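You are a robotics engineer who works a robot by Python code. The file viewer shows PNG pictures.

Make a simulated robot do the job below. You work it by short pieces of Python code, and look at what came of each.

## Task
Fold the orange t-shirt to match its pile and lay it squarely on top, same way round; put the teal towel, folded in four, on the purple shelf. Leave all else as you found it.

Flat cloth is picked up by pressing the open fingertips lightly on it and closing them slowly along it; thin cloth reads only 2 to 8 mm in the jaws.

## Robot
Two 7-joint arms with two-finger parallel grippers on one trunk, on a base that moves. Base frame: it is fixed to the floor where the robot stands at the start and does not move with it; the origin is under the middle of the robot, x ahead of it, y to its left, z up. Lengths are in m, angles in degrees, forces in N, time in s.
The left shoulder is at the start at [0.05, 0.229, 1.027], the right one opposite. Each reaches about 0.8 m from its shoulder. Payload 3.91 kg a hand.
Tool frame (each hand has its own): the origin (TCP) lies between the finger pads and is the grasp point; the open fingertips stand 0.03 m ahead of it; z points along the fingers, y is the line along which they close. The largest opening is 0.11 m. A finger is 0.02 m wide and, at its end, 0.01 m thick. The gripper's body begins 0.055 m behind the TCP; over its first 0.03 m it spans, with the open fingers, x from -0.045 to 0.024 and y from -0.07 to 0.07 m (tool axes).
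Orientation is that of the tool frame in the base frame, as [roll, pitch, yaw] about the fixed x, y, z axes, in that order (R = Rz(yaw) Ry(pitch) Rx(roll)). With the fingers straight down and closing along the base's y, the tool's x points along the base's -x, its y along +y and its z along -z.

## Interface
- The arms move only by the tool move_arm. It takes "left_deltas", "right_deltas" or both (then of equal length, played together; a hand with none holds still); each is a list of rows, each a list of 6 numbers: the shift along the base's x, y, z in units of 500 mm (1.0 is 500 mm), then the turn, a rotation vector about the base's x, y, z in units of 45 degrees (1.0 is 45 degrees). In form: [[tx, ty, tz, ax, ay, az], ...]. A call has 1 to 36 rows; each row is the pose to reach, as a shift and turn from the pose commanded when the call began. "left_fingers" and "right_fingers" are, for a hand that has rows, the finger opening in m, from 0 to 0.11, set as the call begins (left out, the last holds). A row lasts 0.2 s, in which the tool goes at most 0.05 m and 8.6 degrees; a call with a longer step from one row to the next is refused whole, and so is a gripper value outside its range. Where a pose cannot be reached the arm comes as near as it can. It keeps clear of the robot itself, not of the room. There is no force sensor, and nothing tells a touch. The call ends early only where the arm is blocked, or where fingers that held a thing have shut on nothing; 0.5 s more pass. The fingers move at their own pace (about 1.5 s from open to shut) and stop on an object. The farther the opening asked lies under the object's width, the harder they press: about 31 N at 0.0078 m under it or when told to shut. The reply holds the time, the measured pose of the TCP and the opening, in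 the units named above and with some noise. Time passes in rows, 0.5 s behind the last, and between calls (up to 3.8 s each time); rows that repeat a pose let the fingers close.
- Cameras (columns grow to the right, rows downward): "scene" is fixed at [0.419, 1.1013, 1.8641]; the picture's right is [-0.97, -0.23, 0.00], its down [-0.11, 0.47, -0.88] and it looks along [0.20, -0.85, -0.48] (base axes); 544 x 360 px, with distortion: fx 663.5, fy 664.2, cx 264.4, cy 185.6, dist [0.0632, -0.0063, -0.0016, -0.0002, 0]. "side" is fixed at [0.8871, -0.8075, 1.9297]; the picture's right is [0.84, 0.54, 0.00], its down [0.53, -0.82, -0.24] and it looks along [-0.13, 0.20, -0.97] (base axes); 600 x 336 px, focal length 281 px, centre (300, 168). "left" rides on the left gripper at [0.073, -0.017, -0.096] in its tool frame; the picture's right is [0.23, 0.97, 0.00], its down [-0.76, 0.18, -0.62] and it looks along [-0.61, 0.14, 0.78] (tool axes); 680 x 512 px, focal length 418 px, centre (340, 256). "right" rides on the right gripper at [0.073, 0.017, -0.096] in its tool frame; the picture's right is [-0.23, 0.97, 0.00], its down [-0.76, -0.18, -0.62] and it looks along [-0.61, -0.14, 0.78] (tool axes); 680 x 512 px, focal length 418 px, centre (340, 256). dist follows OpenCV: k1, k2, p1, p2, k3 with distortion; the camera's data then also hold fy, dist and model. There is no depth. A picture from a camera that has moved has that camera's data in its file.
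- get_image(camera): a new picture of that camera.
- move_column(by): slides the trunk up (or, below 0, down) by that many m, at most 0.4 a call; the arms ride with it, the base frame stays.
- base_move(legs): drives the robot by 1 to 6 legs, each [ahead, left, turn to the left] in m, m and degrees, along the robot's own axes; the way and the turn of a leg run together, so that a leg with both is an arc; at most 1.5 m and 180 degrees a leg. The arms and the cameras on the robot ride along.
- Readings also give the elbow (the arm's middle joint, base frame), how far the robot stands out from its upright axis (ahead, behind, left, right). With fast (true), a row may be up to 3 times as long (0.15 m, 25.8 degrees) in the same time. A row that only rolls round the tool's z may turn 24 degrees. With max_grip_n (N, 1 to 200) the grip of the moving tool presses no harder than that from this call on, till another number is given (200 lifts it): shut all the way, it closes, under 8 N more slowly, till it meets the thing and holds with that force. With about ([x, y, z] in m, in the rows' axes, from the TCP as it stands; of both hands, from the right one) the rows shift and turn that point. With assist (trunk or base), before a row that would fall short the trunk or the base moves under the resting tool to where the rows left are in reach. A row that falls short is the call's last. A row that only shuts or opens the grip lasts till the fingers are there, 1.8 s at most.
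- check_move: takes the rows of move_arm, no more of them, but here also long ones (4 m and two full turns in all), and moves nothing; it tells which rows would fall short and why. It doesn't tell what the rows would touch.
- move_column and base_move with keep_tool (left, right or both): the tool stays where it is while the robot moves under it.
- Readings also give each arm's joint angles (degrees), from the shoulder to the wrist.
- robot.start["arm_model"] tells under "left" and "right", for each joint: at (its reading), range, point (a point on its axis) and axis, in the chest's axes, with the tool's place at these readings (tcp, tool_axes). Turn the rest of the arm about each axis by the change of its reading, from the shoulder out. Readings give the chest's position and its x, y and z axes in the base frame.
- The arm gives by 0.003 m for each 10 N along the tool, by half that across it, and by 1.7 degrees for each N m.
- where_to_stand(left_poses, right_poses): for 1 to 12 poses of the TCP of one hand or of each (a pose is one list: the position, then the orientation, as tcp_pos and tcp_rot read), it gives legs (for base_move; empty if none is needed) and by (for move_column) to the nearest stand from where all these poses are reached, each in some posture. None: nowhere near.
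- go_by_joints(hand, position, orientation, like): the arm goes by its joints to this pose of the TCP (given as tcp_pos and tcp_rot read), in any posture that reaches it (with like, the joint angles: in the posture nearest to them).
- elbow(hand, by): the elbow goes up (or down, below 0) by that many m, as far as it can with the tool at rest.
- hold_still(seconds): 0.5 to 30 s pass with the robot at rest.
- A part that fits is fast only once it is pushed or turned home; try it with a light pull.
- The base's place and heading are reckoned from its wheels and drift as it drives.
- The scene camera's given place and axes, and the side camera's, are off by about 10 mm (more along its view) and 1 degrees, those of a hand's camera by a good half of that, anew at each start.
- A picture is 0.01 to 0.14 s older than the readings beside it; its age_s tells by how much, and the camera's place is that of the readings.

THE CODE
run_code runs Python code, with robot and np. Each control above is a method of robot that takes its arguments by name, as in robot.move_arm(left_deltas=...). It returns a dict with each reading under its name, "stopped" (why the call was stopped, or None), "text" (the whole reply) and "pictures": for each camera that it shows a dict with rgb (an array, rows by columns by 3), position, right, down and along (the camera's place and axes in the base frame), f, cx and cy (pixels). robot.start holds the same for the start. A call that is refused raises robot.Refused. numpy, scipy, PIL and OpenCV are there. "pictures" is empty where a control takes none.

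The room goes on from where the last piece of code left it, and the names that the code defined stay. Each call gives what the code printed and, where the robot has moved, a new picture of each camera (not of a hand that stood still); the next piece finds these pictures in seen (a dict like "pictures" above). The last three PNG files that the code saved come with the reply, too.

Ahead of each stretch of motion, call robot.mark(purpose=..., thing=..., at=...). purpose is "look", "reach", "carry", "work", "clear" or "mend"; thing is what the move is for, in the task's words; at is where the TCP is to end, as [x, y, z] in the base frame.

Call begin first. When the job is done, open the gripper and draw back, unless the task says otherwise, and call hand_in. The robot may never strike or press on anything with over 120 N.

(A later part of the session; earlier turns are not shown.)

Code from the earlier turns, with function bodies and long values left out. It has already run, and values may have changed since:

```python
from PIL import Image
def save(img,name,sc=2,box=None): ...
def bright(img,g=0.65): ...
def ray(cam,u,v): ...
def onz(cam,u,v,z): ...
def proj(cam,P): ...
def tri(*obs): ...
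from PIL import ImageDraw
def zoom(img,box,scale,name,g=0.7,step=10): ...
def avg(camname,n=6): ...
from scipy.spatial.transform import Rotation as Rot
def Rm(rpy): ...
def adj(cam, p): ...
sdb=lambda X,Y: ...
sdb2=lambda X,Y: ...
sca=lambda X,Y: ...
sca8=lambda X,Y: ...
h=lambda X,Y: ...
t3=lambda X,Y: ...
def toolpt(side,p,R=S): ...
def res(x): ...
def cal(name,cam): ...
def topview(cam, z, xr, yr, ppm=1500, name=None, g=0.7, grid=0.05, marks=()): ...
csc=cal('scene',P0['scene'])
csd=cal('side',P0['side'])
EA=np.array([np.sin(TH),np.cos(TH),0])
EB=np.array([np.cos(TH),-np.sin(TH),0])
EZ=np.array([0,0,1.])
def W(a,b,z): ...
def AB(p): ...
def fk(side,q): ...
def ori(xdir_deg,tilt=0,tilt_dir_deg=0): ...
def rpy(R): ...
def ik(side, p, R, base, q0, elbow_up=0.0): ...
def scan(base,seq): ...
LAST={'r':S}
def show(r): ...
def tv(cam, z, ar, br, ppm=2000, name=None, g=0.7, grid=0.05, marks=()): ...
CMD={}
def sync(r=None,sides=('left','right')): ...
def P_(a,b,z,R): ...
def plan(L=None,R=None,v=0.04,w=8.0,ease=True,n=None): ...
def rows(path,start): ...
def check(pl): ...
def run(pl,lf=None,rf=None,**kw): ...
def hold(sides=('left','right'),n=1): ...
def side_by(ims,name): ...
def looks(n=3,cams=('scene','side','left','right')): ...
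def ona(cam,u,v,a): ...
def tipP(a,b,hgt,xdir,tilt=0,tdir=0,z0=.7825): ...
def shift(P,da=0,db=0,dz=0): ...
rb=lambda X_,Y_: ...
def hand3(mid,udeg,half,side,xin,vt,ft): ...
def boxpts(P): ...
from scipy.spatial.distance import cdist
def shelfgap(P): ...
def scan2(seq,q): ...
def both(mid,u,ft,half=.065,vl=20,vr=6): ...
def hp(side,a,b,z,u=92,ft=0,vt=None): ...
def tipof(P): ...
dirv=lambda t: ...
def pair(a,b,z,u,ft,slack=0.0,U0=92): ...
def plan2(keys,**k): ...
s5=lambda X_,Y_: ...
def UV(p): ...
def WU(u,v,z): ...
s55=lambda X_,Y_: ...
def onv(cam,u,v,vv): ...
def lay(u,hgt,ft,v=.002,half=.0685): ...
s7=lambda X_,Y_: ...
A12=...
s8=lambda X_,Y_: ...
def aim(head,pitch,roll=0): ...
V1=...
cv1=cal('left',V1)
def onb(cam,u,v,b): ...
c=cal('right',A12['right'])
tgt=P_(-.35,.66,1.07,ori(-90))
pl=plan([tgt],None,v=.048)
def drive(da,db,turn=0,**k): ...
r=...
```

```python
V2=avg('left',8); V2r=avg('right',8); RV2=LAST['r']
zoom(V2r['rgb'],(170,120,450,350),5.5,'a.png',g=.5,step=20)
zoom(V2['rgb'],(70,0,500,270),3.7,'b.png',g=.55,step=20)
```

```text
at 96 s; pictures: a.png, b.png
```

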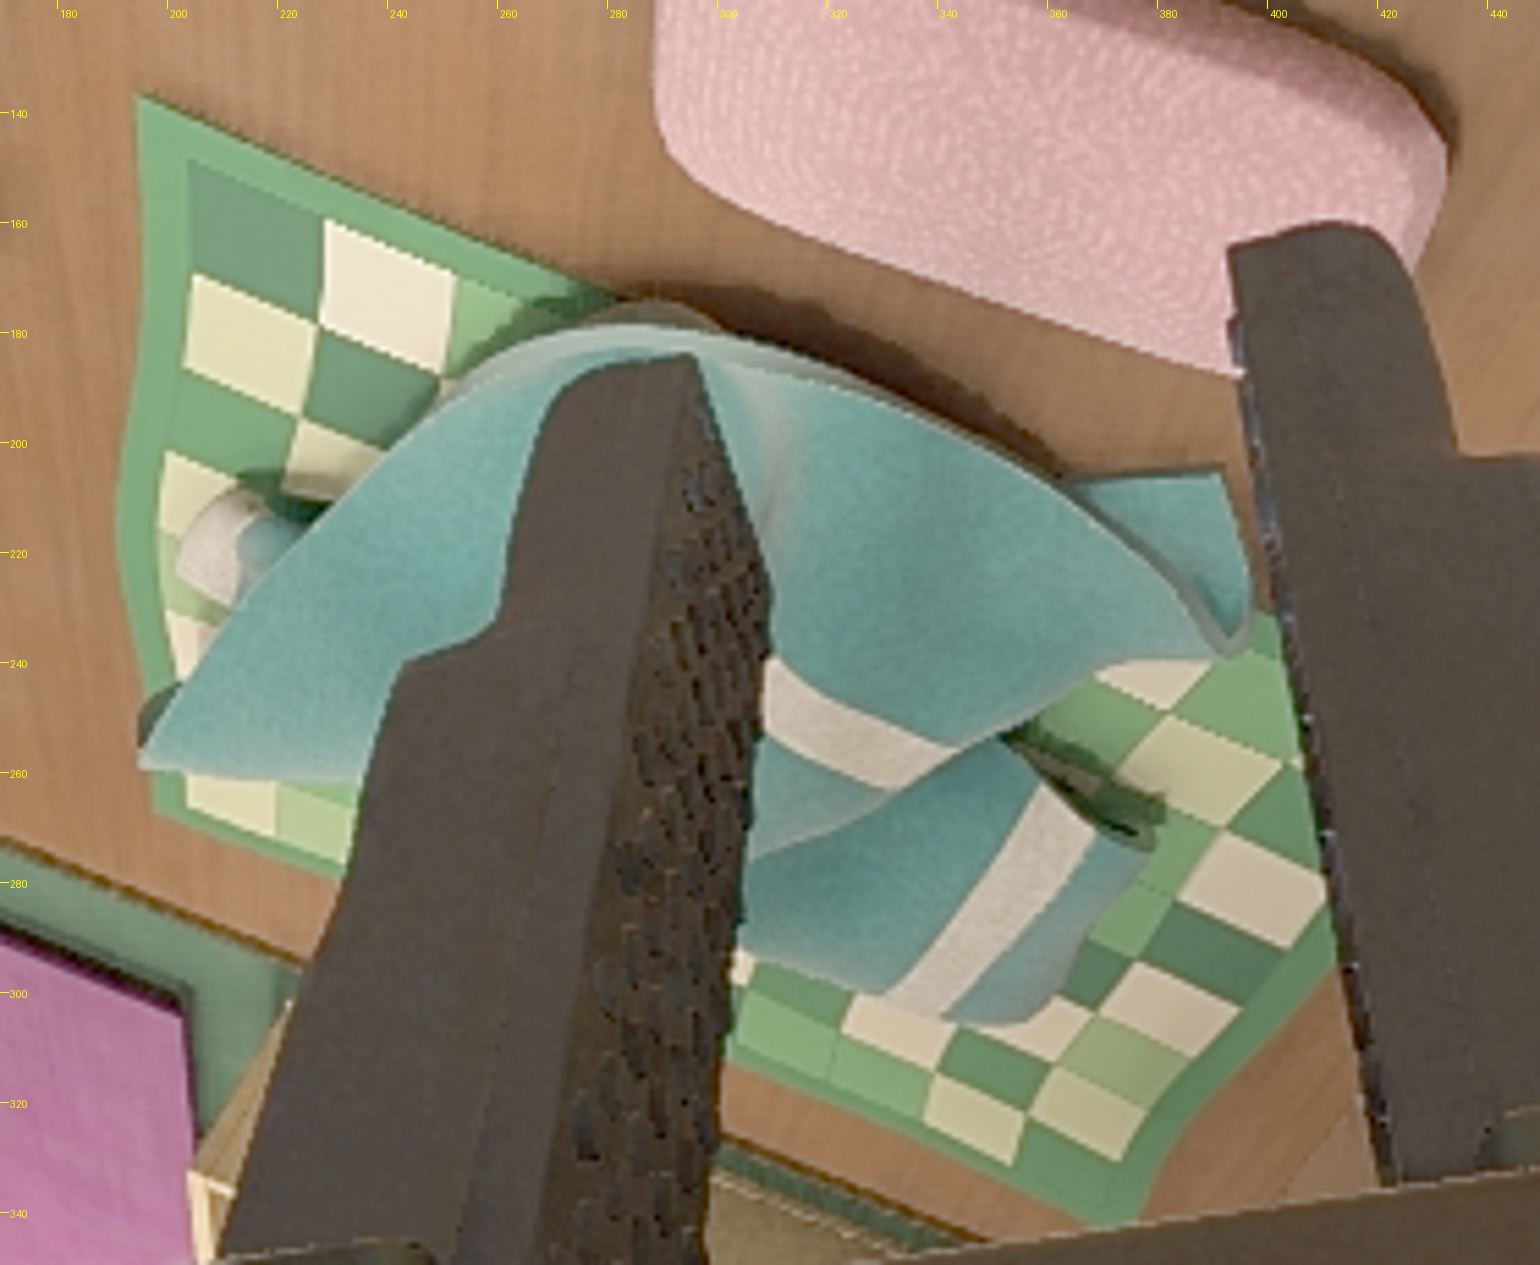

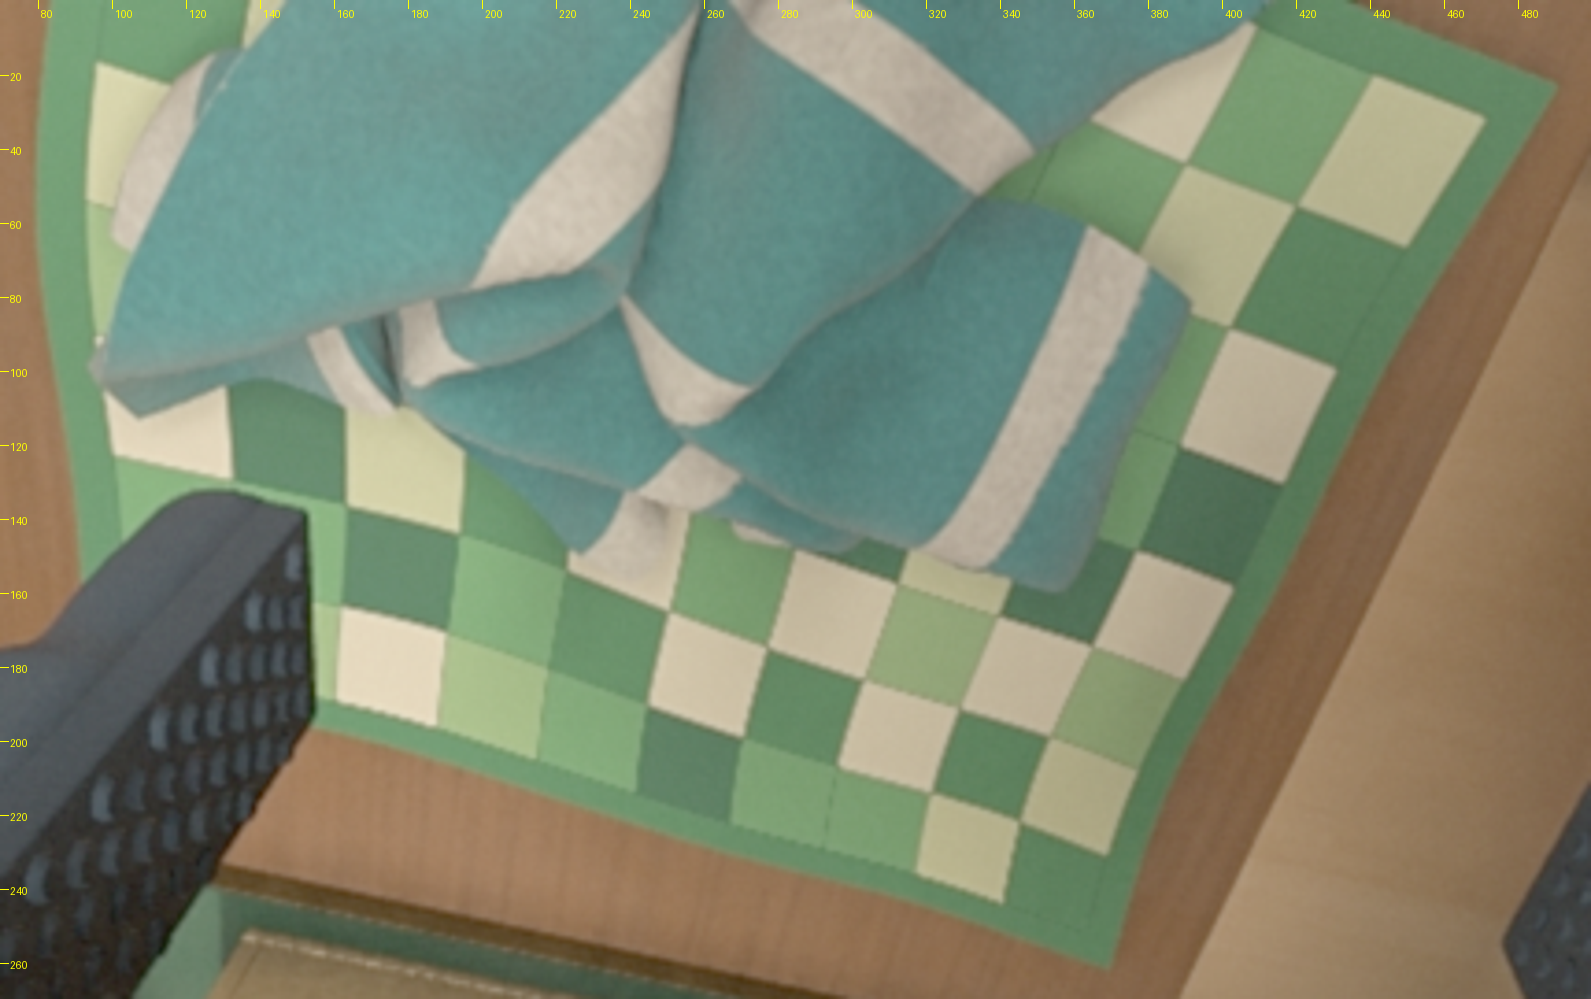

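```python
cl,cr=cal('left',V2),cal('right',V2r)
l37=lambda X_,Y_:(70+X_/3.7,Y_/3.7); r55=lambda X_,Y_:(170+X_/5.5,120+Y_/5.5)
for n,a,b in(('q1',(1003,903),(1012,1165)),('q2',(1108,855),(1120,1162)),('q3',(1233,586),(1242,1011)),('q4',(1186,163),(1168,710)),('q5',(1297,206),(1280,764)),('q6',(97,62),(165,451)),('B',(97,372),(140,766)),('s1',(1035,153),(960,748)),('s2',(978,196),(897,790)),('c2',(1192,300),(1157,847)),('s3',(1088,226),(1043,783))):
    p,e=tri((cl,*l37(*a)),(cr,*r55(*b))); print(n,AB(p),np.round(e,4))
for z in(.765,.775,.785):
    print(z,'A',AB(onz(cr,*r55(1222,470),z)),'edge',AB(onz(cr,*r55(1075,483),z)),'side',AB(onz(cr,*r55(1252,590),z)),'fold',AB(onz(cr,*r55(1230,650),z+.012)))
tv(cr,.775,(.70,1.05),(.56,.92),3500,'a.png',g=.5,grid=.025)
```

```text
q1 [1.1111 0.6391 0.7555] [0.0011 0.0011]
q2 [1.0823 0.6131 0.7575] [0.0013 0.0013]
q3 [0.9839 0.6099 0.7626] [0.0008 0.0008]
q4 [0.8872 0.6603 0.7659] [0.0011 0.0011]
q5 [0.8884 0.6331 0.767 ] [0.0018 0.0018]
q6 [0.9337 0.896  0.7705] [0.0003 0.0003]
B [0.9797 0.8753 0.8234] [0.0016 0.0016]
s1 [0.8891 0.6973 0.7962] [0.0017 0.0017]
s2 [0.8986 0.7066 0.8053] [0.0011 0.0011]
c2 [0.9114 0.6509 0.7823] [0.0005 0.0005]
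s3 [0.9021 0.6795 0.7856] [0.0004 0.0004]
0.765 A [0.8182 0.673  0.765 ] edge [0.8364 0.698  0.765 ] side [0.8448 0.6572 0.765 ] fold [0.8506 0.6568 0.777 ]
0.775 A [0.809  0.6736 0.775 ] edge [0.8266 0.6979 0.775 ] side [0.8348 0.6583 0.775 ] fold [0.8401 0.658  0.787 ]
0.785 A [0.7998 0.6742 0.785 ] edge [0.8169 0.6977 0.785 ] side [0.8248 0.6594 0.785 ] fold [0.8295 0.6591 0.797 ]
at 96 s; pictures: a.png
```

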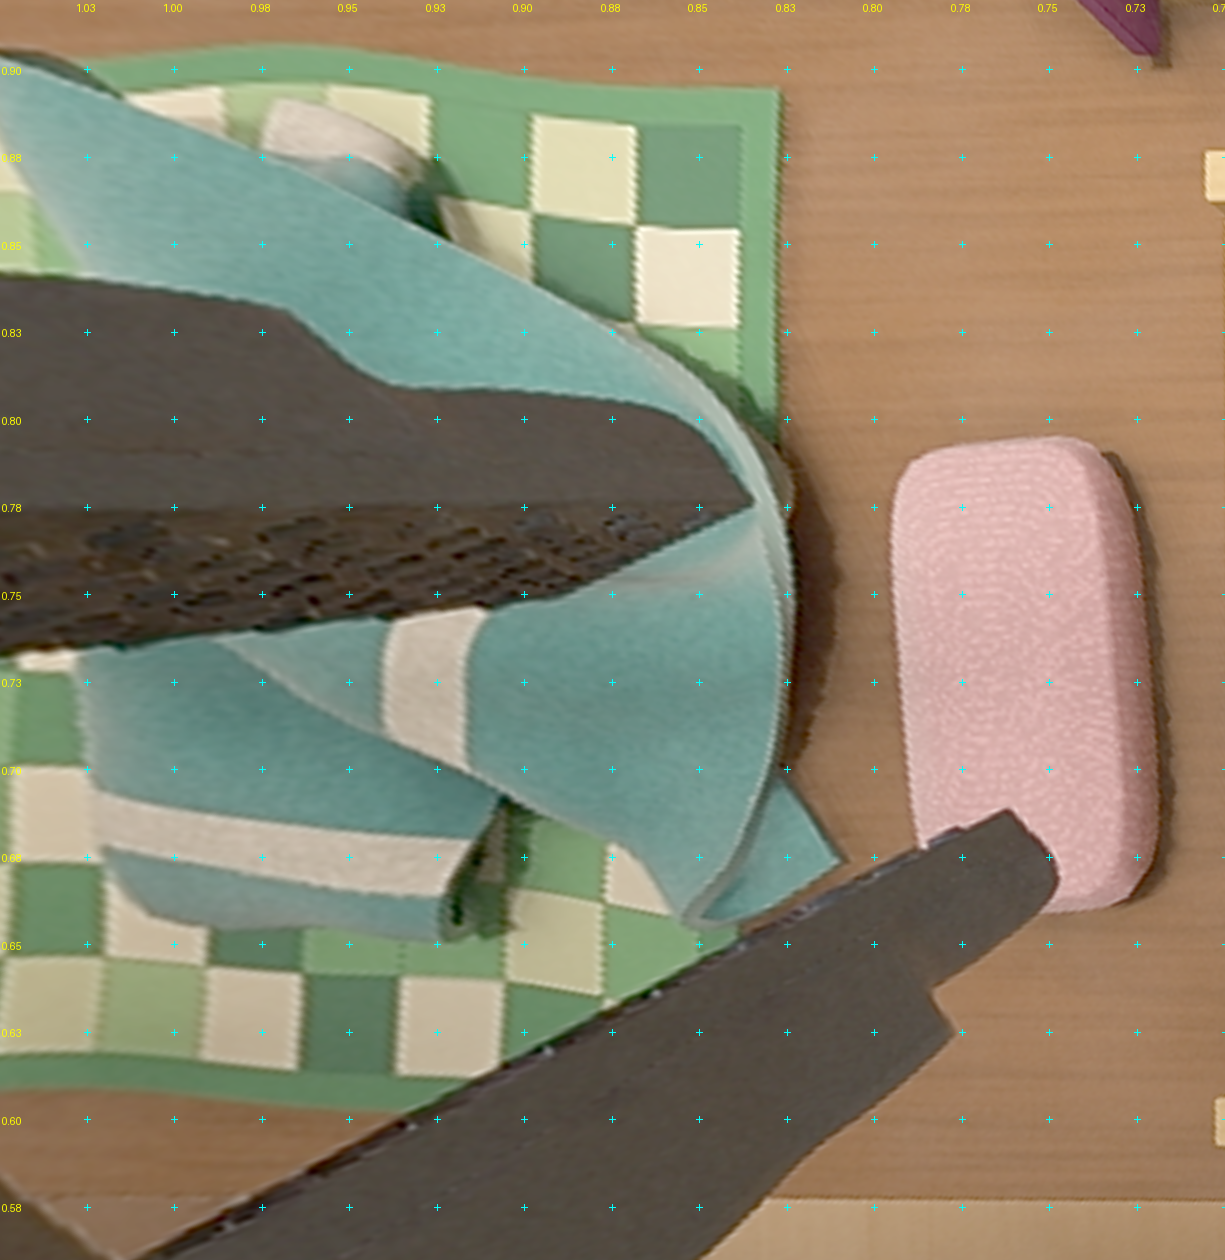

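```python
p,e=tri((cl,*l37(235,50)),(cr,*r55(250,490))); print('lump end',AB(p),e)
p,e=tri((cl,*l37(200,100)),(cr,*r55(238,548))); print('lump stripe',AB(p),e)
for z in(.77,.79,.80,.81): print(z,"B'",AB(onz(cl,*l37(138,417),z)),proj(cr,onz(cl,*l37(138,417),z))[0])
print('shadow of B in right pic',proj(cr,W(.98,.875,.767)),' dark spot',r55(155,710))
# V1, shifted so that B and the stripe end agree
v1=lambda X_,Y_:(330+Y_/7,200-X_/7)
for n,uv,P in(('B',(1032,335),W(.9797,.8753,.8234)),('s1',(520,487),W(.8891,.6973,.7962)),('q5',(305,545),W(.8884,.6331,.767))):
    o,d=ray(cv1,*v1(*uv)); x=o+d*((P-o)@d); print(n,'offset',AB(x-P))
c1s=dict(cv1); o,d=ray(cv1,*v1(1032,335)); P=W(.9797,.8753,.8234); c1s['position']=cv1['position']-(o+d*((P-o)@d)-P)
p,e=tri((cl,*l37(470,287)),(c1s,*v1(815,372))); print('ridge at stripe',AB(p),e)
```

```text
lump end [0.9197 0.8654 0.7817] [0.0021712108342671543, 0.0021712108342672332]
lump stripe [0.9291 0.8662 0.7914] [0.0005784080826114934, 0.0005784080826115838]
0.77 B' [1.014  0.8923 0.77  ] [204.4863 241.1317]
0.79 B' [1.0041 0.8837 0.79  ] [202.4879 249.2939]
0.8 B' [0.9991 0.8793 0.8   ] [201.4344 253.5965]
0.81 B' [0.9941 0.875  0.81  ] [200.3421 258.0577]
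shadow of B in right pic [[216.5041 229.3539]]  dark spot (198.1818181818182, 249.0909090909091)
B offset [ 0.0046 -0.0008  0.0088]
s1 offset [0.0052 0.0039 0.0098]
q5 offset [ 0.0055 -0.0002  0.009 ]
ridge at stripe [0.9404 0.8006 0.823 ] [0.0015900438975741476, 0.001590043897574235]
at 96 s; pictures: none, as the robot has not moved
```

```python
RG=ori(208,30,28)
Bp=W(.9797,.8753,.8234)
G=Bp-.017*dirv(28)+.003*dirv(118)-.004*EZ
print(AB(G),AB(G+.03*RG[:,2]))
pre=(G-.075*RG[:,2],RG)
pl=plan([P_(.92,.76,.97,ori(228,20,28)),pre],None,v=.035); r=check(pl)
print(max(AB(x)[2] for x in boxpts(pre)), max(AB(x)[1] for P in pl['left'] for x in boxpts(P) if x[2]>1.07))
if 'every row' in r['text']:
    robot.mark(purpose='reach',thing='teal towel',at=G.tolist())
    r=run(pl,.046)
    V3=avg('left',4); c3=cal('left',V3)
    im=Image.fromarray(bright(V3['rgb'],.55)).resize((1360,1024),Image.BICUBIC); d=ImageDraw.Draw(im)
    for P,col in((Bp,'red'),(W(1.004,.886,.79),'blue'),(W(.9404,.8006,.823),'red')):
        u,v=proj(c3,P)[0]*2; d.ellipse([u-5,v-5,u+5,v+5],outline=col,width=2)
    for sy in(-.023,.023):
        q=proj(c3,[G+RG@[x,sy,z] for x,z in((.01,0),(.01,.03),(-.01,.03),(-.01,0))])*2; d.line([tuple(x) for x in q],fill='yellow',width=2)
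    im.save('a.png')
```

```text
[0.9744 0.8589 0.8194] [0.9814 0.8721 0.7934]
11 rows: every row is in reach
1.1085377481542538 0.8119264716575476
t 98.7 stopped None base [0.3122, 0.6105, 1.3] chest [0.315, 0.6115, 1.1262]
  left ab [0.9566 0.8257 0.8847] rot [179.9, 30.0, -160.3] w 0.0454 q [86.8, 29.7, -99.4, 74.0, -118.7, 67.0, -108.3] el [1.06 0.49 1.11]
  right ab [0.613  0.6952 1.0139] rot [-159.6, 5.7, -68.8] w 0.0325 q [82.0, 41.0, -67.9, 114.2, -101.3, 90.6, 141.3] el [0.29 0.58 1.1 ]
  err left [-0.1 -0.2  0.3] mm 0.2 deg
at 99 s; pictures: scene, left, side, a.png
```

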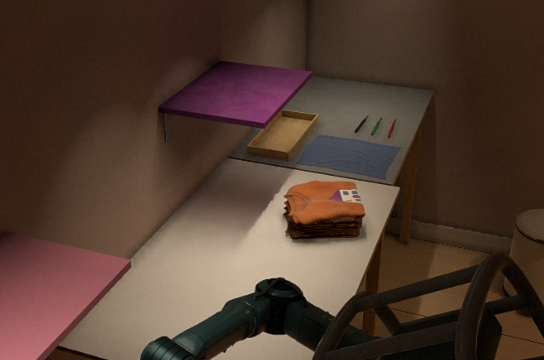

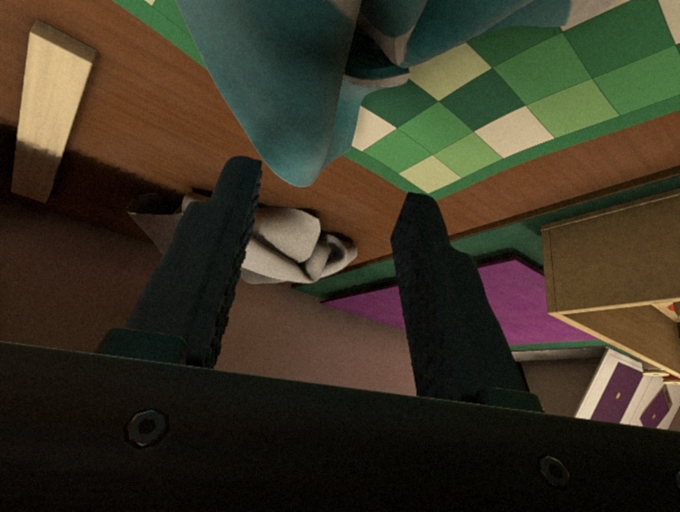

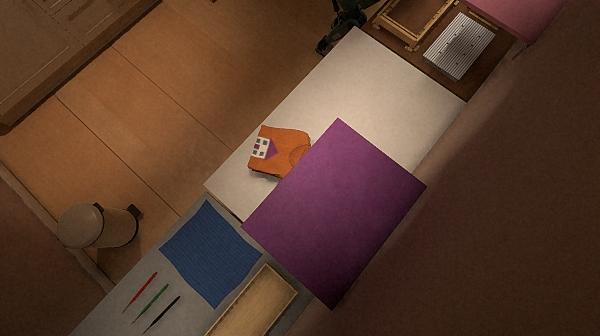

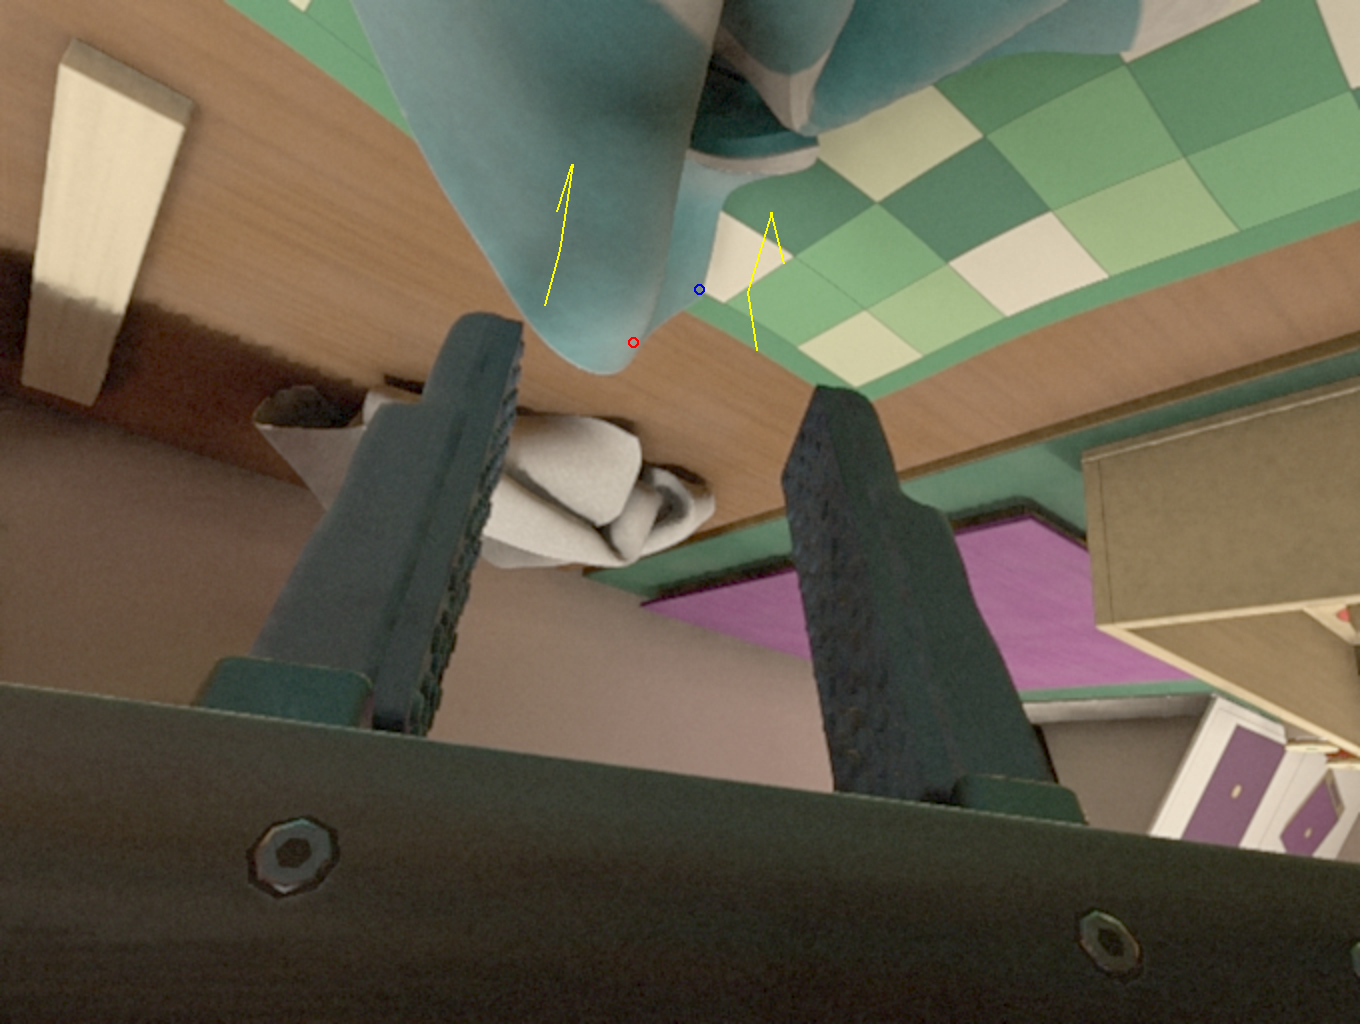

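```python
T=Bp-.006*dirv(28)-.003*dirv(118); T[2]=.806
G=(T-.03*RG[:,2],RG)
r=run(plan([G],None,v=.018),.058)
V4=avg('left',2); Image.fromarray(bright(V4['rgb'],.55)).save('a.png')
r=run(hold(('left',),5),0.)
```

```text
t 100.1 stopped None base [0.3122, 0.6105, 1.3] chest [0.3151, 0.6115, 1.1262]
  left ab [0.9665 0.8577 0.832 ] rot [180.0, 30.0, -160.2] w 0.0574 q [81.0, 22.9, -99.7, 58.0, -118.3, 59.1, -114.3] el [1.03 0.51 1.08]
  right ab [0.613  0.6953 1.0139] rot [-159.6, 5.7, -68.8] w 0.0325 q [82.0, 41.0, -68.0, 114.2, -101.3, 90.7, 141.3] el [0.29 0.58 1.1 ]
  err left [-0.5 -0.6  0. ] mm 0.1 deg
t 102.2 stopped None base [0.3122, 0.6105, 1.3] chest [0.315, 0.6115, 1.1262]
  left ab [0.9668 0.8576 0.8324] rot [180.0, 30.0, -160.3] w 0.004 q [81.1, 23.0, -99.8, 58.1, -118.4, 59.1, -114.3] el [1.03 0.51 1.08]
  right ab [0.613  0.6953 1.0139] rot [-159.6, 5.7, -68.8] w 0.0325 q [82.0, 41.0, -67.9, 114.2, -101.3, 90.6, 141.3] el [0.29 0.58 1.1 ]
  err left [-0.6 -0.3  0.4] mm 0.2 deg
at 103 s; pictures: scene, left, side, a.png
```

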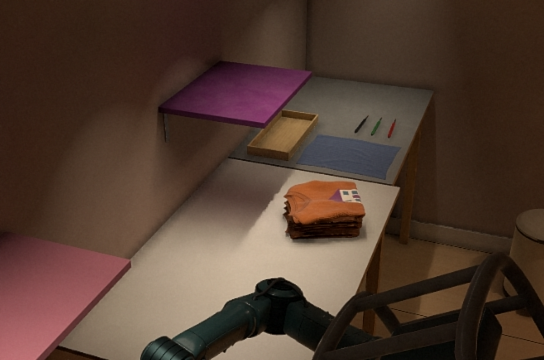

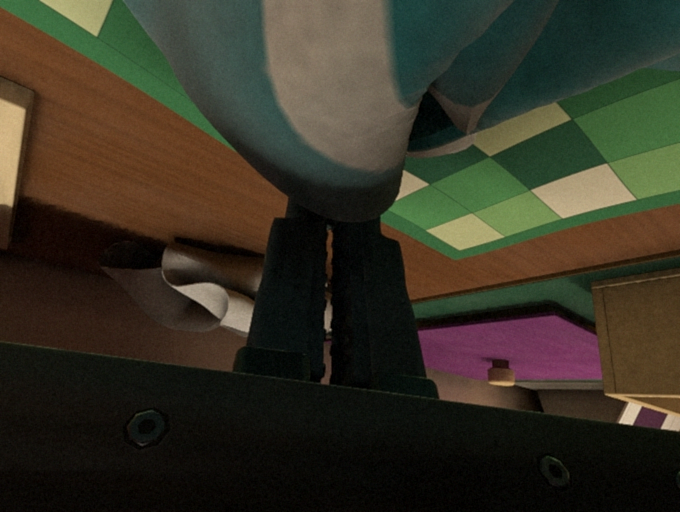

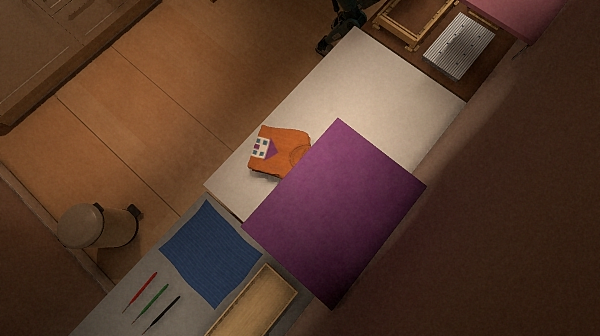

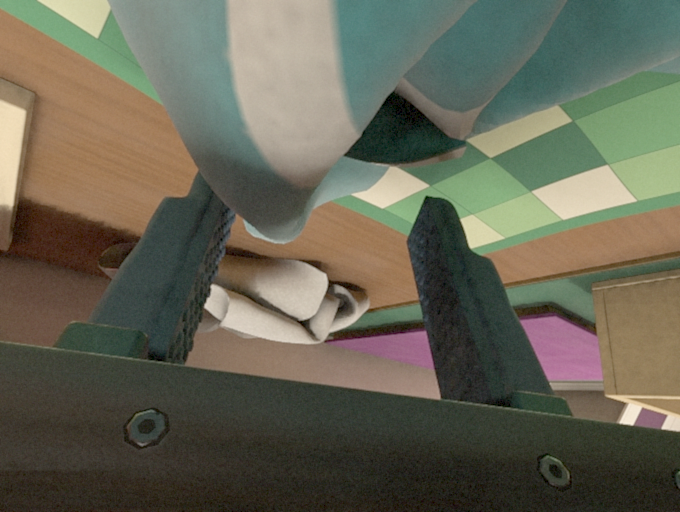

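```python
keys=[P_(.958,.815,.92,ori(206,34,26)),P_(.945,.765,1.06,ori(200,48,20)),P_(.94,.75,1.21,ori(196,58,16))]
Rr=CMD['right']
pl=plan(keys,[Rr]*3,v=.03); r=check(pl)
print(max(AB(x)[1] for P in pl['left'] for x in boxpts(P) if 1.07<x[2]<1.18))
if 'every row' in r['text']:
    robot.mark(purpose='carry',thing='teal towel',at=keys[-1][0].tolist())
    r=run(pl,None,.11)
    V5=looks(3,('left','right'))
    side_by([Image.fromarray(bright(V5[k]['rgb'],.55)) for k in V5],'a.png')
```

```text
15 rows: every row is in reach
0.80523220571737
t 106.3 stopped None base [0.3122, 0.6105, 1.3] chest [0.3151, 0.6115, 1.1263]
  left ab [0.9396 0.7497 1.2108] rot [179.7, 57.8, -172.4] w 0.004 q [116.4, 44.6, -88.5, 105.0, -119.7, 81.5, -112.8] el [1.12 0.41 1.23]
  right ab [0.6131 0.6956 1.0137] rot [-159.6, 5.7, -68.8] w 0.1096 q [82.0, 41.0, -67.9, 114.1, -101.3, 90.6, 141.2] el [0.29 0.58 1.1 ]
  err left [-0.3 -0.4  0.8] mm 0.3 deg
  err right [ 0.3 -0.5 -0.2] mm 0.0 deg
at 110 s; pictures: scene, right, left, side, a.png
```

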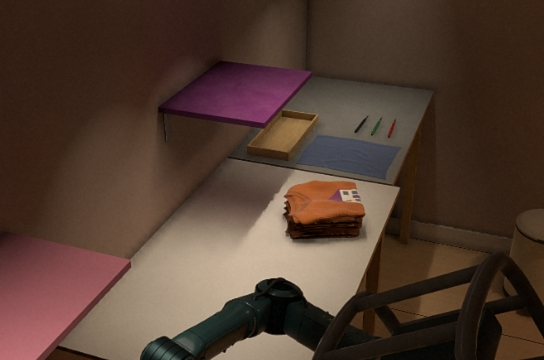

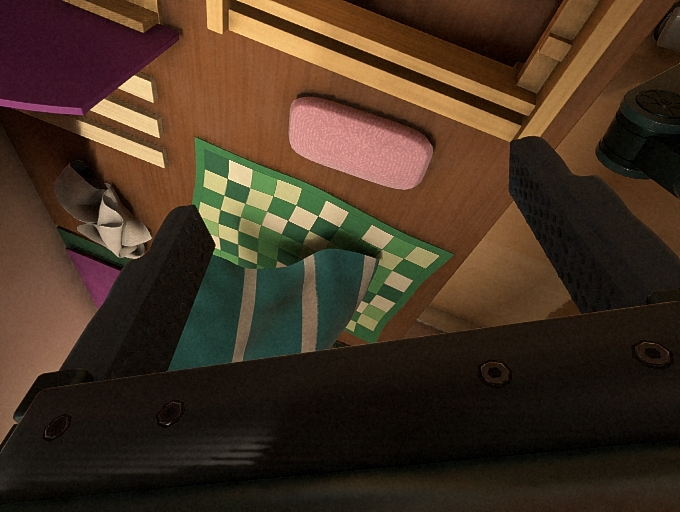

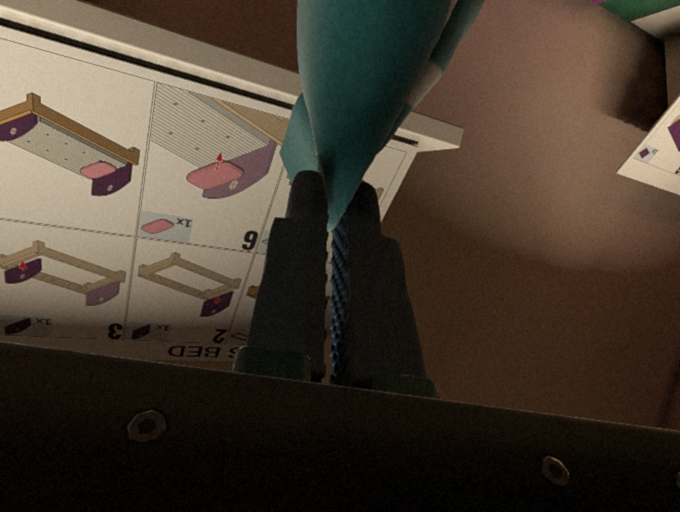

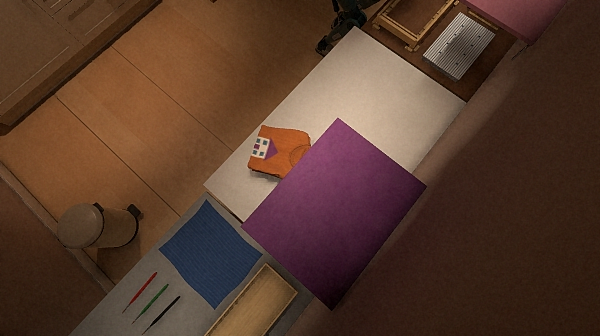

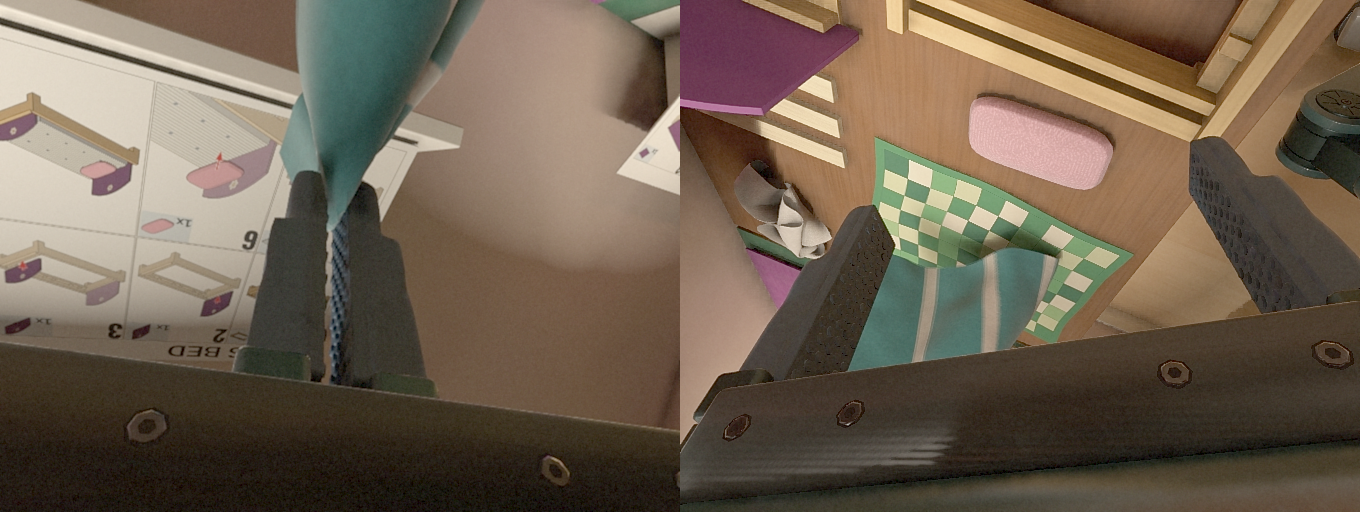

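```python
r=show(robot.move_column(by=0.14)); sync()
tgt=P_(.63,.66,1.20,ori(72,88,72))
pl=plan(None,[tgt],v=.04); r=check(pl)
print(max(AB(x)[1] for P in pl['right'] for x in boxpts(P)))
if 'every row' in r['text']:
    robot.mark(purpose='reach',thing='teal towel',at=tgt[0].tolist())
    r=run(pl)
    V6=avg('right',5)
    Image.fromarray(bright(V6['rgb'],.55)).resize((1360,1024),Image.BICUBIC).save('a.png')
```

```text
t 111.9 stopped None base [0.3123, 0.6105, 1.3] chest [0.3153, 0.6116, 1.2658]
  left ab [0.9402 0.7505 1.349 ] rot [179.7, 57.8, -172.4] w 0.004 q [117.0, 44.6, -89.4, 105.0, -119.5, 81.0, -112.5] el [1.12 0.41 1.37]
  right ab [0.6128 0.6958 1.153 ] rot [-159.7, 5.7, -68.8] w 0.1096 q [81.9, 41.0, -67.9, 114.1, -101.4, 90.6, 141.2] el [0.29 0.58 1.24]
19 rows: every row is in reach
0.74791156148145
t 116.8 stopped None base [0.3122, 0.6105, 1.3] chest [0.3152, 0.6117, 1.266]
  left ab [0.9397 0.7499 1.3504] rot [179.7, 57.8, -172.4] w 0.004 q [117.0, 44.6, -89.3, 105.0, -119.5, 81.1, -112.5] el [1.12 0.41 1.37]
  right ab [0.6295 0.6593 1.2018] rot [175.7, -87.8, 68.2] w 0.1096 q [73.1, 69.1, -83.7, 130.0, -154.6, -2.2, 53.6] el [0.17 0.48 1.23]
  err right [-0.8 -0.4  1.8] mm 0.3 deg
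at 117 s; pictures: scene, right, left, side, a.png
```

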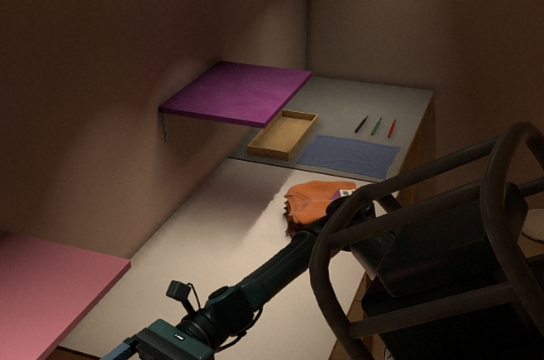

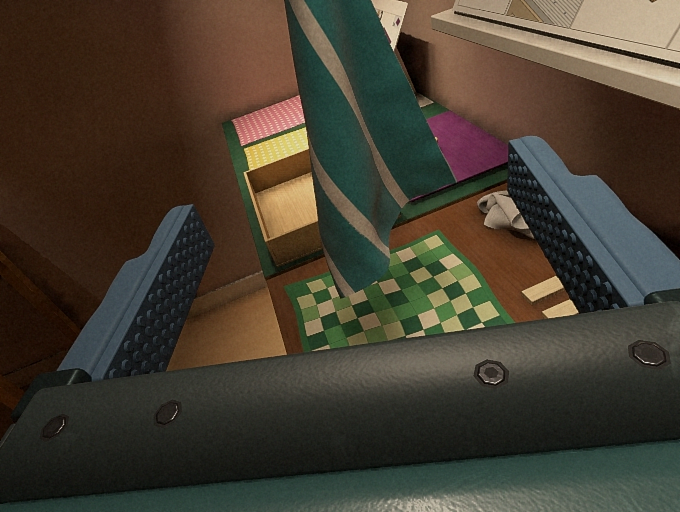

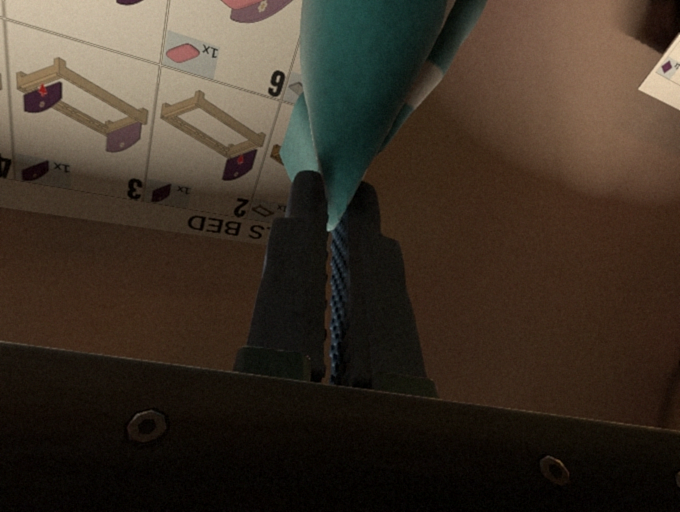

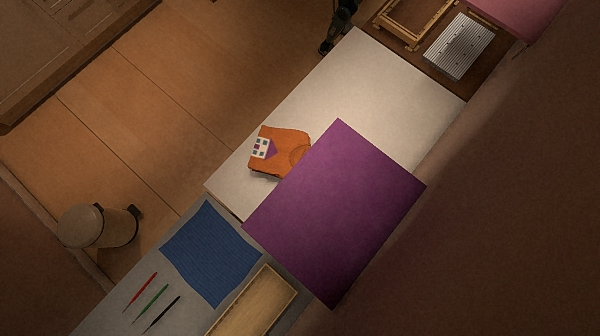

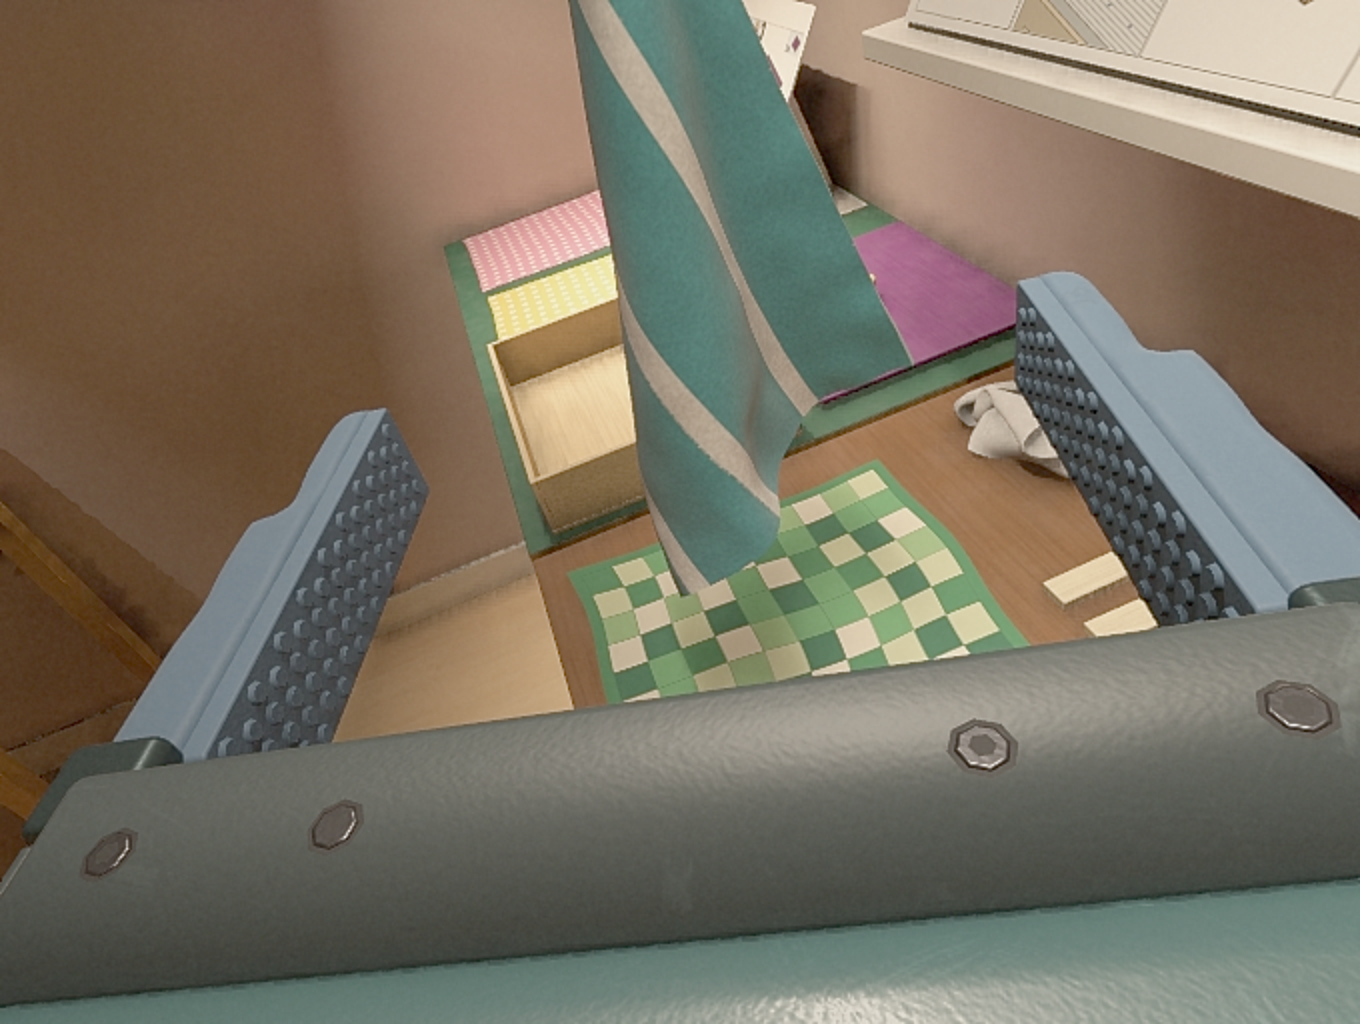

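```python
c6=cal('right',V6)
tipL=tipof(CMD['left']); print(AB(tipL))
for n,uv in(('A',(456,182)),('low',(343,298)),('stripe1',(406,203))):
    for a in(.90,.94,.98): p=ona(c6,*uv,a); print(n,p,'dist from grip %.3f'%np.linalg.norm(p-AB(tipL)))
p=W(-.1,.24,0); bb=(p[0],p[1],1.3,1.266)
for tl in(25,45,60):
    q=np.array(LAST['r']['left_joint angles'],float)
    for hd in(0,-20,-40,-60,-80):
        q,e,el,wr=ik('left',W(.05,.72,1.25),ori(180+hd,tl,hd),bb,q); print(tl,hd,np.round(q).astype(int),'%.1f'%e,el.round(2),wr.round(2))
```

```text
[0.9472 0.7749 1.333 ]
A [0.9    0.8412 1.0116] dist from grip 0.332
A [0.94   0.8628 0.9824] dist from grip 0.362
A [0.98   0.8844 0.9532] dist from grip 0.397
low [0.9    0.6794 0.9077] dist from grip 0.438
low [0.94   0.6834 0.8672] dist from grip 0.475
low [0.98   0.6873 0.8266] dist from grip 0.515
stripe1 [0.9    0.7792 1.0094] dist from grip 0.327
stripe1 [0.94  0.794 0.98 ] dist from grip 0.354
stripe1 [0.98   0.8088 0.9505] dist from grip 0.385
25 0 [ 118   28  -96   99  -86   81 -118] 0.0 [0.3  0.48 1.4 ] [0.05 0.64 1.42]
25 -20 [ 113   32  -91   99  -84   79 -141] 0.0 [0.32 0.48 1.37] [0.08 0.64 1.42]
25 -40 [ 106   34  -83   96  -81   80 -164] 0.0 [0.33 0.48 1.34] [0.1  0.66 1.42]
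25 -60 [  89   29  -59  100  -90   95 -172] 50.3 [0.31 0.51 1.27] [0.09 0.64 1.42]
25 -80 [  80   21  -44  105  -90  110 -172] 126.9 [0.28 0.52 1.23] [0.08 0.61 1.43]
45 0 [ 116   33  -97  114 -110   75 -103] 0.0 [0.33 0.47 1.38] [0.05 0.59 1.38]
45 -20 [ 110   41  -90  114 -105   65 -129] 0.0 [0.36 0.45 1.35] [0.1  0.59 1.38]
45 -40 [ 100   45  -80  110  -91   60 -160] 0.0 [0.37 0.45 1.31] [0.14 0.62 1.38]
45 -60 [  87   41  -63  110  -90   70 -172] 51.5 [0.36 0.46 1.26] [0.13 0.62 1.39]
45 -80 [  77   32  -47  113  -90   85 -172] 133.8 [0.33 0.49 1.22] [0.11 0.6  1.4 ]
60 0 [ 114   35  -99  123 -131   75  -92] 0.0 [0.34 0.46 1.37] [0.05 0.56 1.34]
60 -20 [ 103   46  -89  123 -126   57 -118] 0.0 [0.38 0.44 1.32] [0.11 0.57 1.34]
60 -40 [ 103   52  -90  117 -102   39 -153] 0.0 [0.39 0.41 1.31] [0.16 0.59 1.35]
60 -60 [  93   50  -78  116  -90   42 -172] 52.1 [0.39 0.43 1.28] [0.15 0.6  1.34]
60 -80 [  96   48  -83  120  -90   38 -172] 137.8 [0.38 0.44 1.29] [0.13 0.58 1.34]
at 117 s; pictures: none, as the robot has not moved
```

```python
r=LAST['r']; cp=r['chest position']; bnow=(cp[0],cp[1],r['robot x, y, heading'][2],cp[2])
for tl,a,b,z in((35,.86,.68,1.39),(45,.86,.68,1.39),(20,.86,.68,1.39)):
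    q,e,el,wr=ik('left',W(a,b,z),ori(90,tl,-90),bnow,np.array([115,45,-90,100,-70,70,110.])); print(tl,np.round(q),e,el,wr)
q0=np.array(r['left_joint angles']); qL,e,el,wr=ik('left',W(.86,.68,1.39),ori(90,35,-90),bnow,np.array([115,45,-90,100,-70,70,110.]))
Rb=Rm([0,0,bnow[2]])
for t in np.linspace(0,1,7):
    p,Rq,_,_=fk('left',q0+(qL-q0)*t); print(round(t,2),AB(Rb@p+cp).round(3),AB(Rb@Rq[:,2]).round(2),AB(Rb@Rq[:,0]).round(2))
# height of the doll's bed frame
p,e=tri((cal('right',V2r),529,155),(c1s,*v1(240,765))); print('bed top',AB(p),e)
```

```text
35 [126.  34. -98.  67. -36.  95. 124.] 0.0027629976047000397 [1.0747 0.4273 1.4216] [0.9689 0.68   1.5457]
45 [122.  38. -94.  69. -32.  90. 124.] 0.0022824313980830987 [1.093  0.4249 1.3996] [0.9943 0.68   1.5244]
20 [ 132.   27. -104.   64.  -41.  101.  124.] 0.0035079511200192 [1.0432 0.4297 1.4513] [0.9249 0.68   1.5686]
0.0 [0.94 0.75 1.35] [ 0.23  0.81 -0.53] [-0.14 -0.51 -0.85]
0.17 [0.939 0.745 1.331] [ 0.18  0.68 -0.71] [-0.82 -0.3  -0.49]
0.33 [0.93  0.734 1.321] [ 0.07  0.53 -0.84] [-0.97  0.23  0.06]
0.5 [0.916 0.721 1.321] [-0.07  0.38 -0.92] [-0.53  0.77  0.36]
0.67 [0.898 0.707 1.333] [-0.23  0.24 -0.94] [0.18 0.96 0.2 ]
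0.83 [0.878 0.693 1.356] [-0.4   0.11 -0.91] [ 0.72  0.66 -0.24]
1.0 [0.86 0.68 1.39] [-0.57 -0.   -0.82] [ 0.82 -0.   -0.57]
bed top [0.6648 0.6123 0.8356] [0.002014985672139142, 0.0020149856721393676]
at 117 s; pictures: none, as the robot has not moved
```

```python
tg=P_(.86,.68,1.40,ori(90,35,-90))
robot.mark(purpose='carry',thing='teal towel',at=W(.1,.70,1.40).tolist())
r=show(robot.go_by_joints(hand='left',position=tg[0].tolist(),orientation=rpy(tg[1]).tolist(),like=[float(x) for x in qL])); sync()
V7=avg('right',3); Image.fromarray(bright(V7['rgb'],.55)).resize((1360,1024),Image.BICUBIC).save('a.png')
```

```text
Traceback (most recent call last):
  File "code59", line 4, in <module>
    r=show(robot.go_by_joints(hand='left',position=tg[0].tolist(),orientation=rpy(tg[1]).tolist(),like=[float(x) for x in qL])); sync()
           ~~~~~~~~~~~~~~~~~~^^^^^^^^^^^^^^^^^^^^^^^^^^^^^^^^^^^^^^^^^^^^^^^^^^^^^^^^^^^^^^^^^^^^^^^^^^^^^^^^^^^^^^^^^^^^^^^^^
Refused: it found no way there; nothing moved
at 117 s; pictures: scene, side
```

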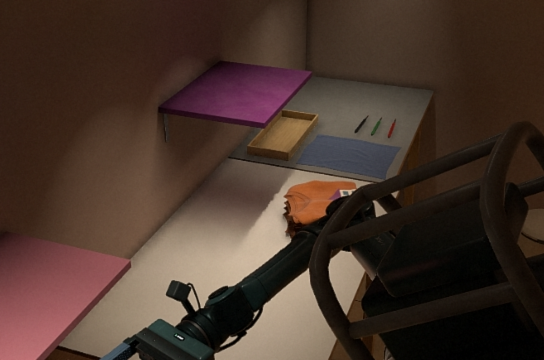

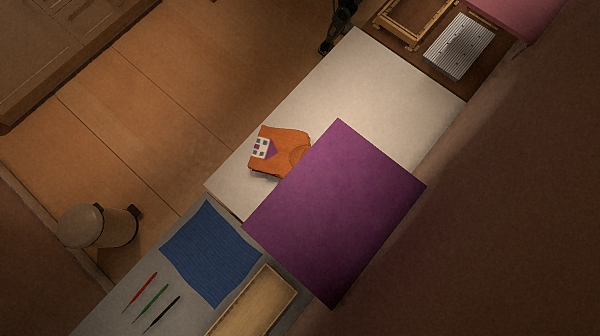

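```python
p0=CMD['left'][0]; keys=[]
for t in np.linspace(0,1,9)[1:-1]:
    _,Rq,_,_=fk('left',q0+(qL-q0)*t); keys.append((p0+(tg[0]-p0)*t,Rb@Rq))
keys.append(tg)
pl=plan(keys,None,v=.04,w=8.3); r=check(pl)
if 'every row' in r['text']:
    r=run(pl)
    V7=avg('right',2); Image.fromarray(bright(V7['rgb'],.55)).resize((1360,1024),Image.BICUBIC).save('a.png')
```

```text
35 rows: left hand would fall short: row 24, 25, 26, 27, 28, 29, 30, 31, 32, 33, 34, 35 (row 24: joint 7 at its end (1 is at the shoulder); short by 0.002 m and 117.0 degrees; another posture of the arm reaches the last pose; with assist the robot looks for a place from which the rows are in reach)
at 117 s; pictures: scene, side
```

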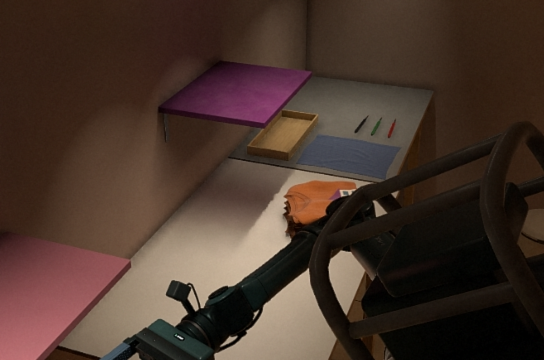

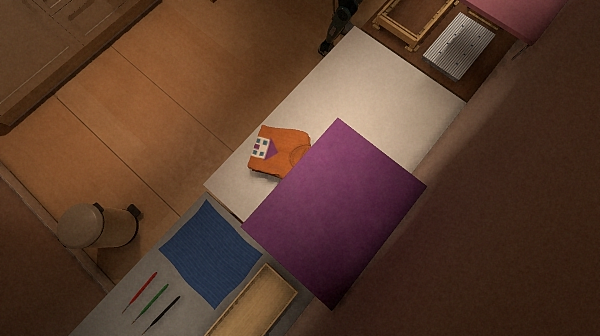

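```python
def rows(path,start):
    out=[];prev=np.zeros(3)
    for p,R in path:
        v=Rot.from_matrix(R@start[1].T).as_rotvec(); n=np.linalg.norm(v)
        if n>1e-6:
            v2=v/n*(n-2*np.pi)
            if np.linalg.norm(v2-prev)<np.linalg.norm(v-prev): v=v2
        prev=v; out.append(np.r_[(p-start[0])/.5,np.degrees(v)/45].tolist())
    return out
r=check(pl)
if 'every row' in r['text']:
    try: r=run(pl)
    except robot.Refused as e:
        print('refused',e); h1={'left':pl['left'][:18]}; h2={'left':pl['left'][18:]}; r=run(h1); r=run(h2)
    V7=avg('right',2); Image.fromarray(bright(V7['rgb'],.55)).resize((1360,1024),Image.BICUBIC).save('a.png')
```

```text
35 rows: every row is in reach
t 124.1 stopped None base [0.3122, 0.6105, 1.3] chest [0.3151, 0.6118, 1.2662]
  left ab [0.8596 0.6797 1.4011] rot [179.9, 35.4, 82.0] w 0.004 q [115.8, 32.6, -76.6, 65.2, -48.5, 102.3, 131.6] el [1.07 0.45 1.39]
  right ab [0.6296 0.6593 1.2014] rot [179.6, -87.8, 64.2] w 0.1096 q [72.9, 69.1, -83.6, 130.0, -154.6, -2.0, 53.7] el [0.17 0.48 1.23]
  err left [-0.3 -0.4  1.1] mm 0.4 deg
at 125 s; pictures: scene, right, left, side, a.png
```

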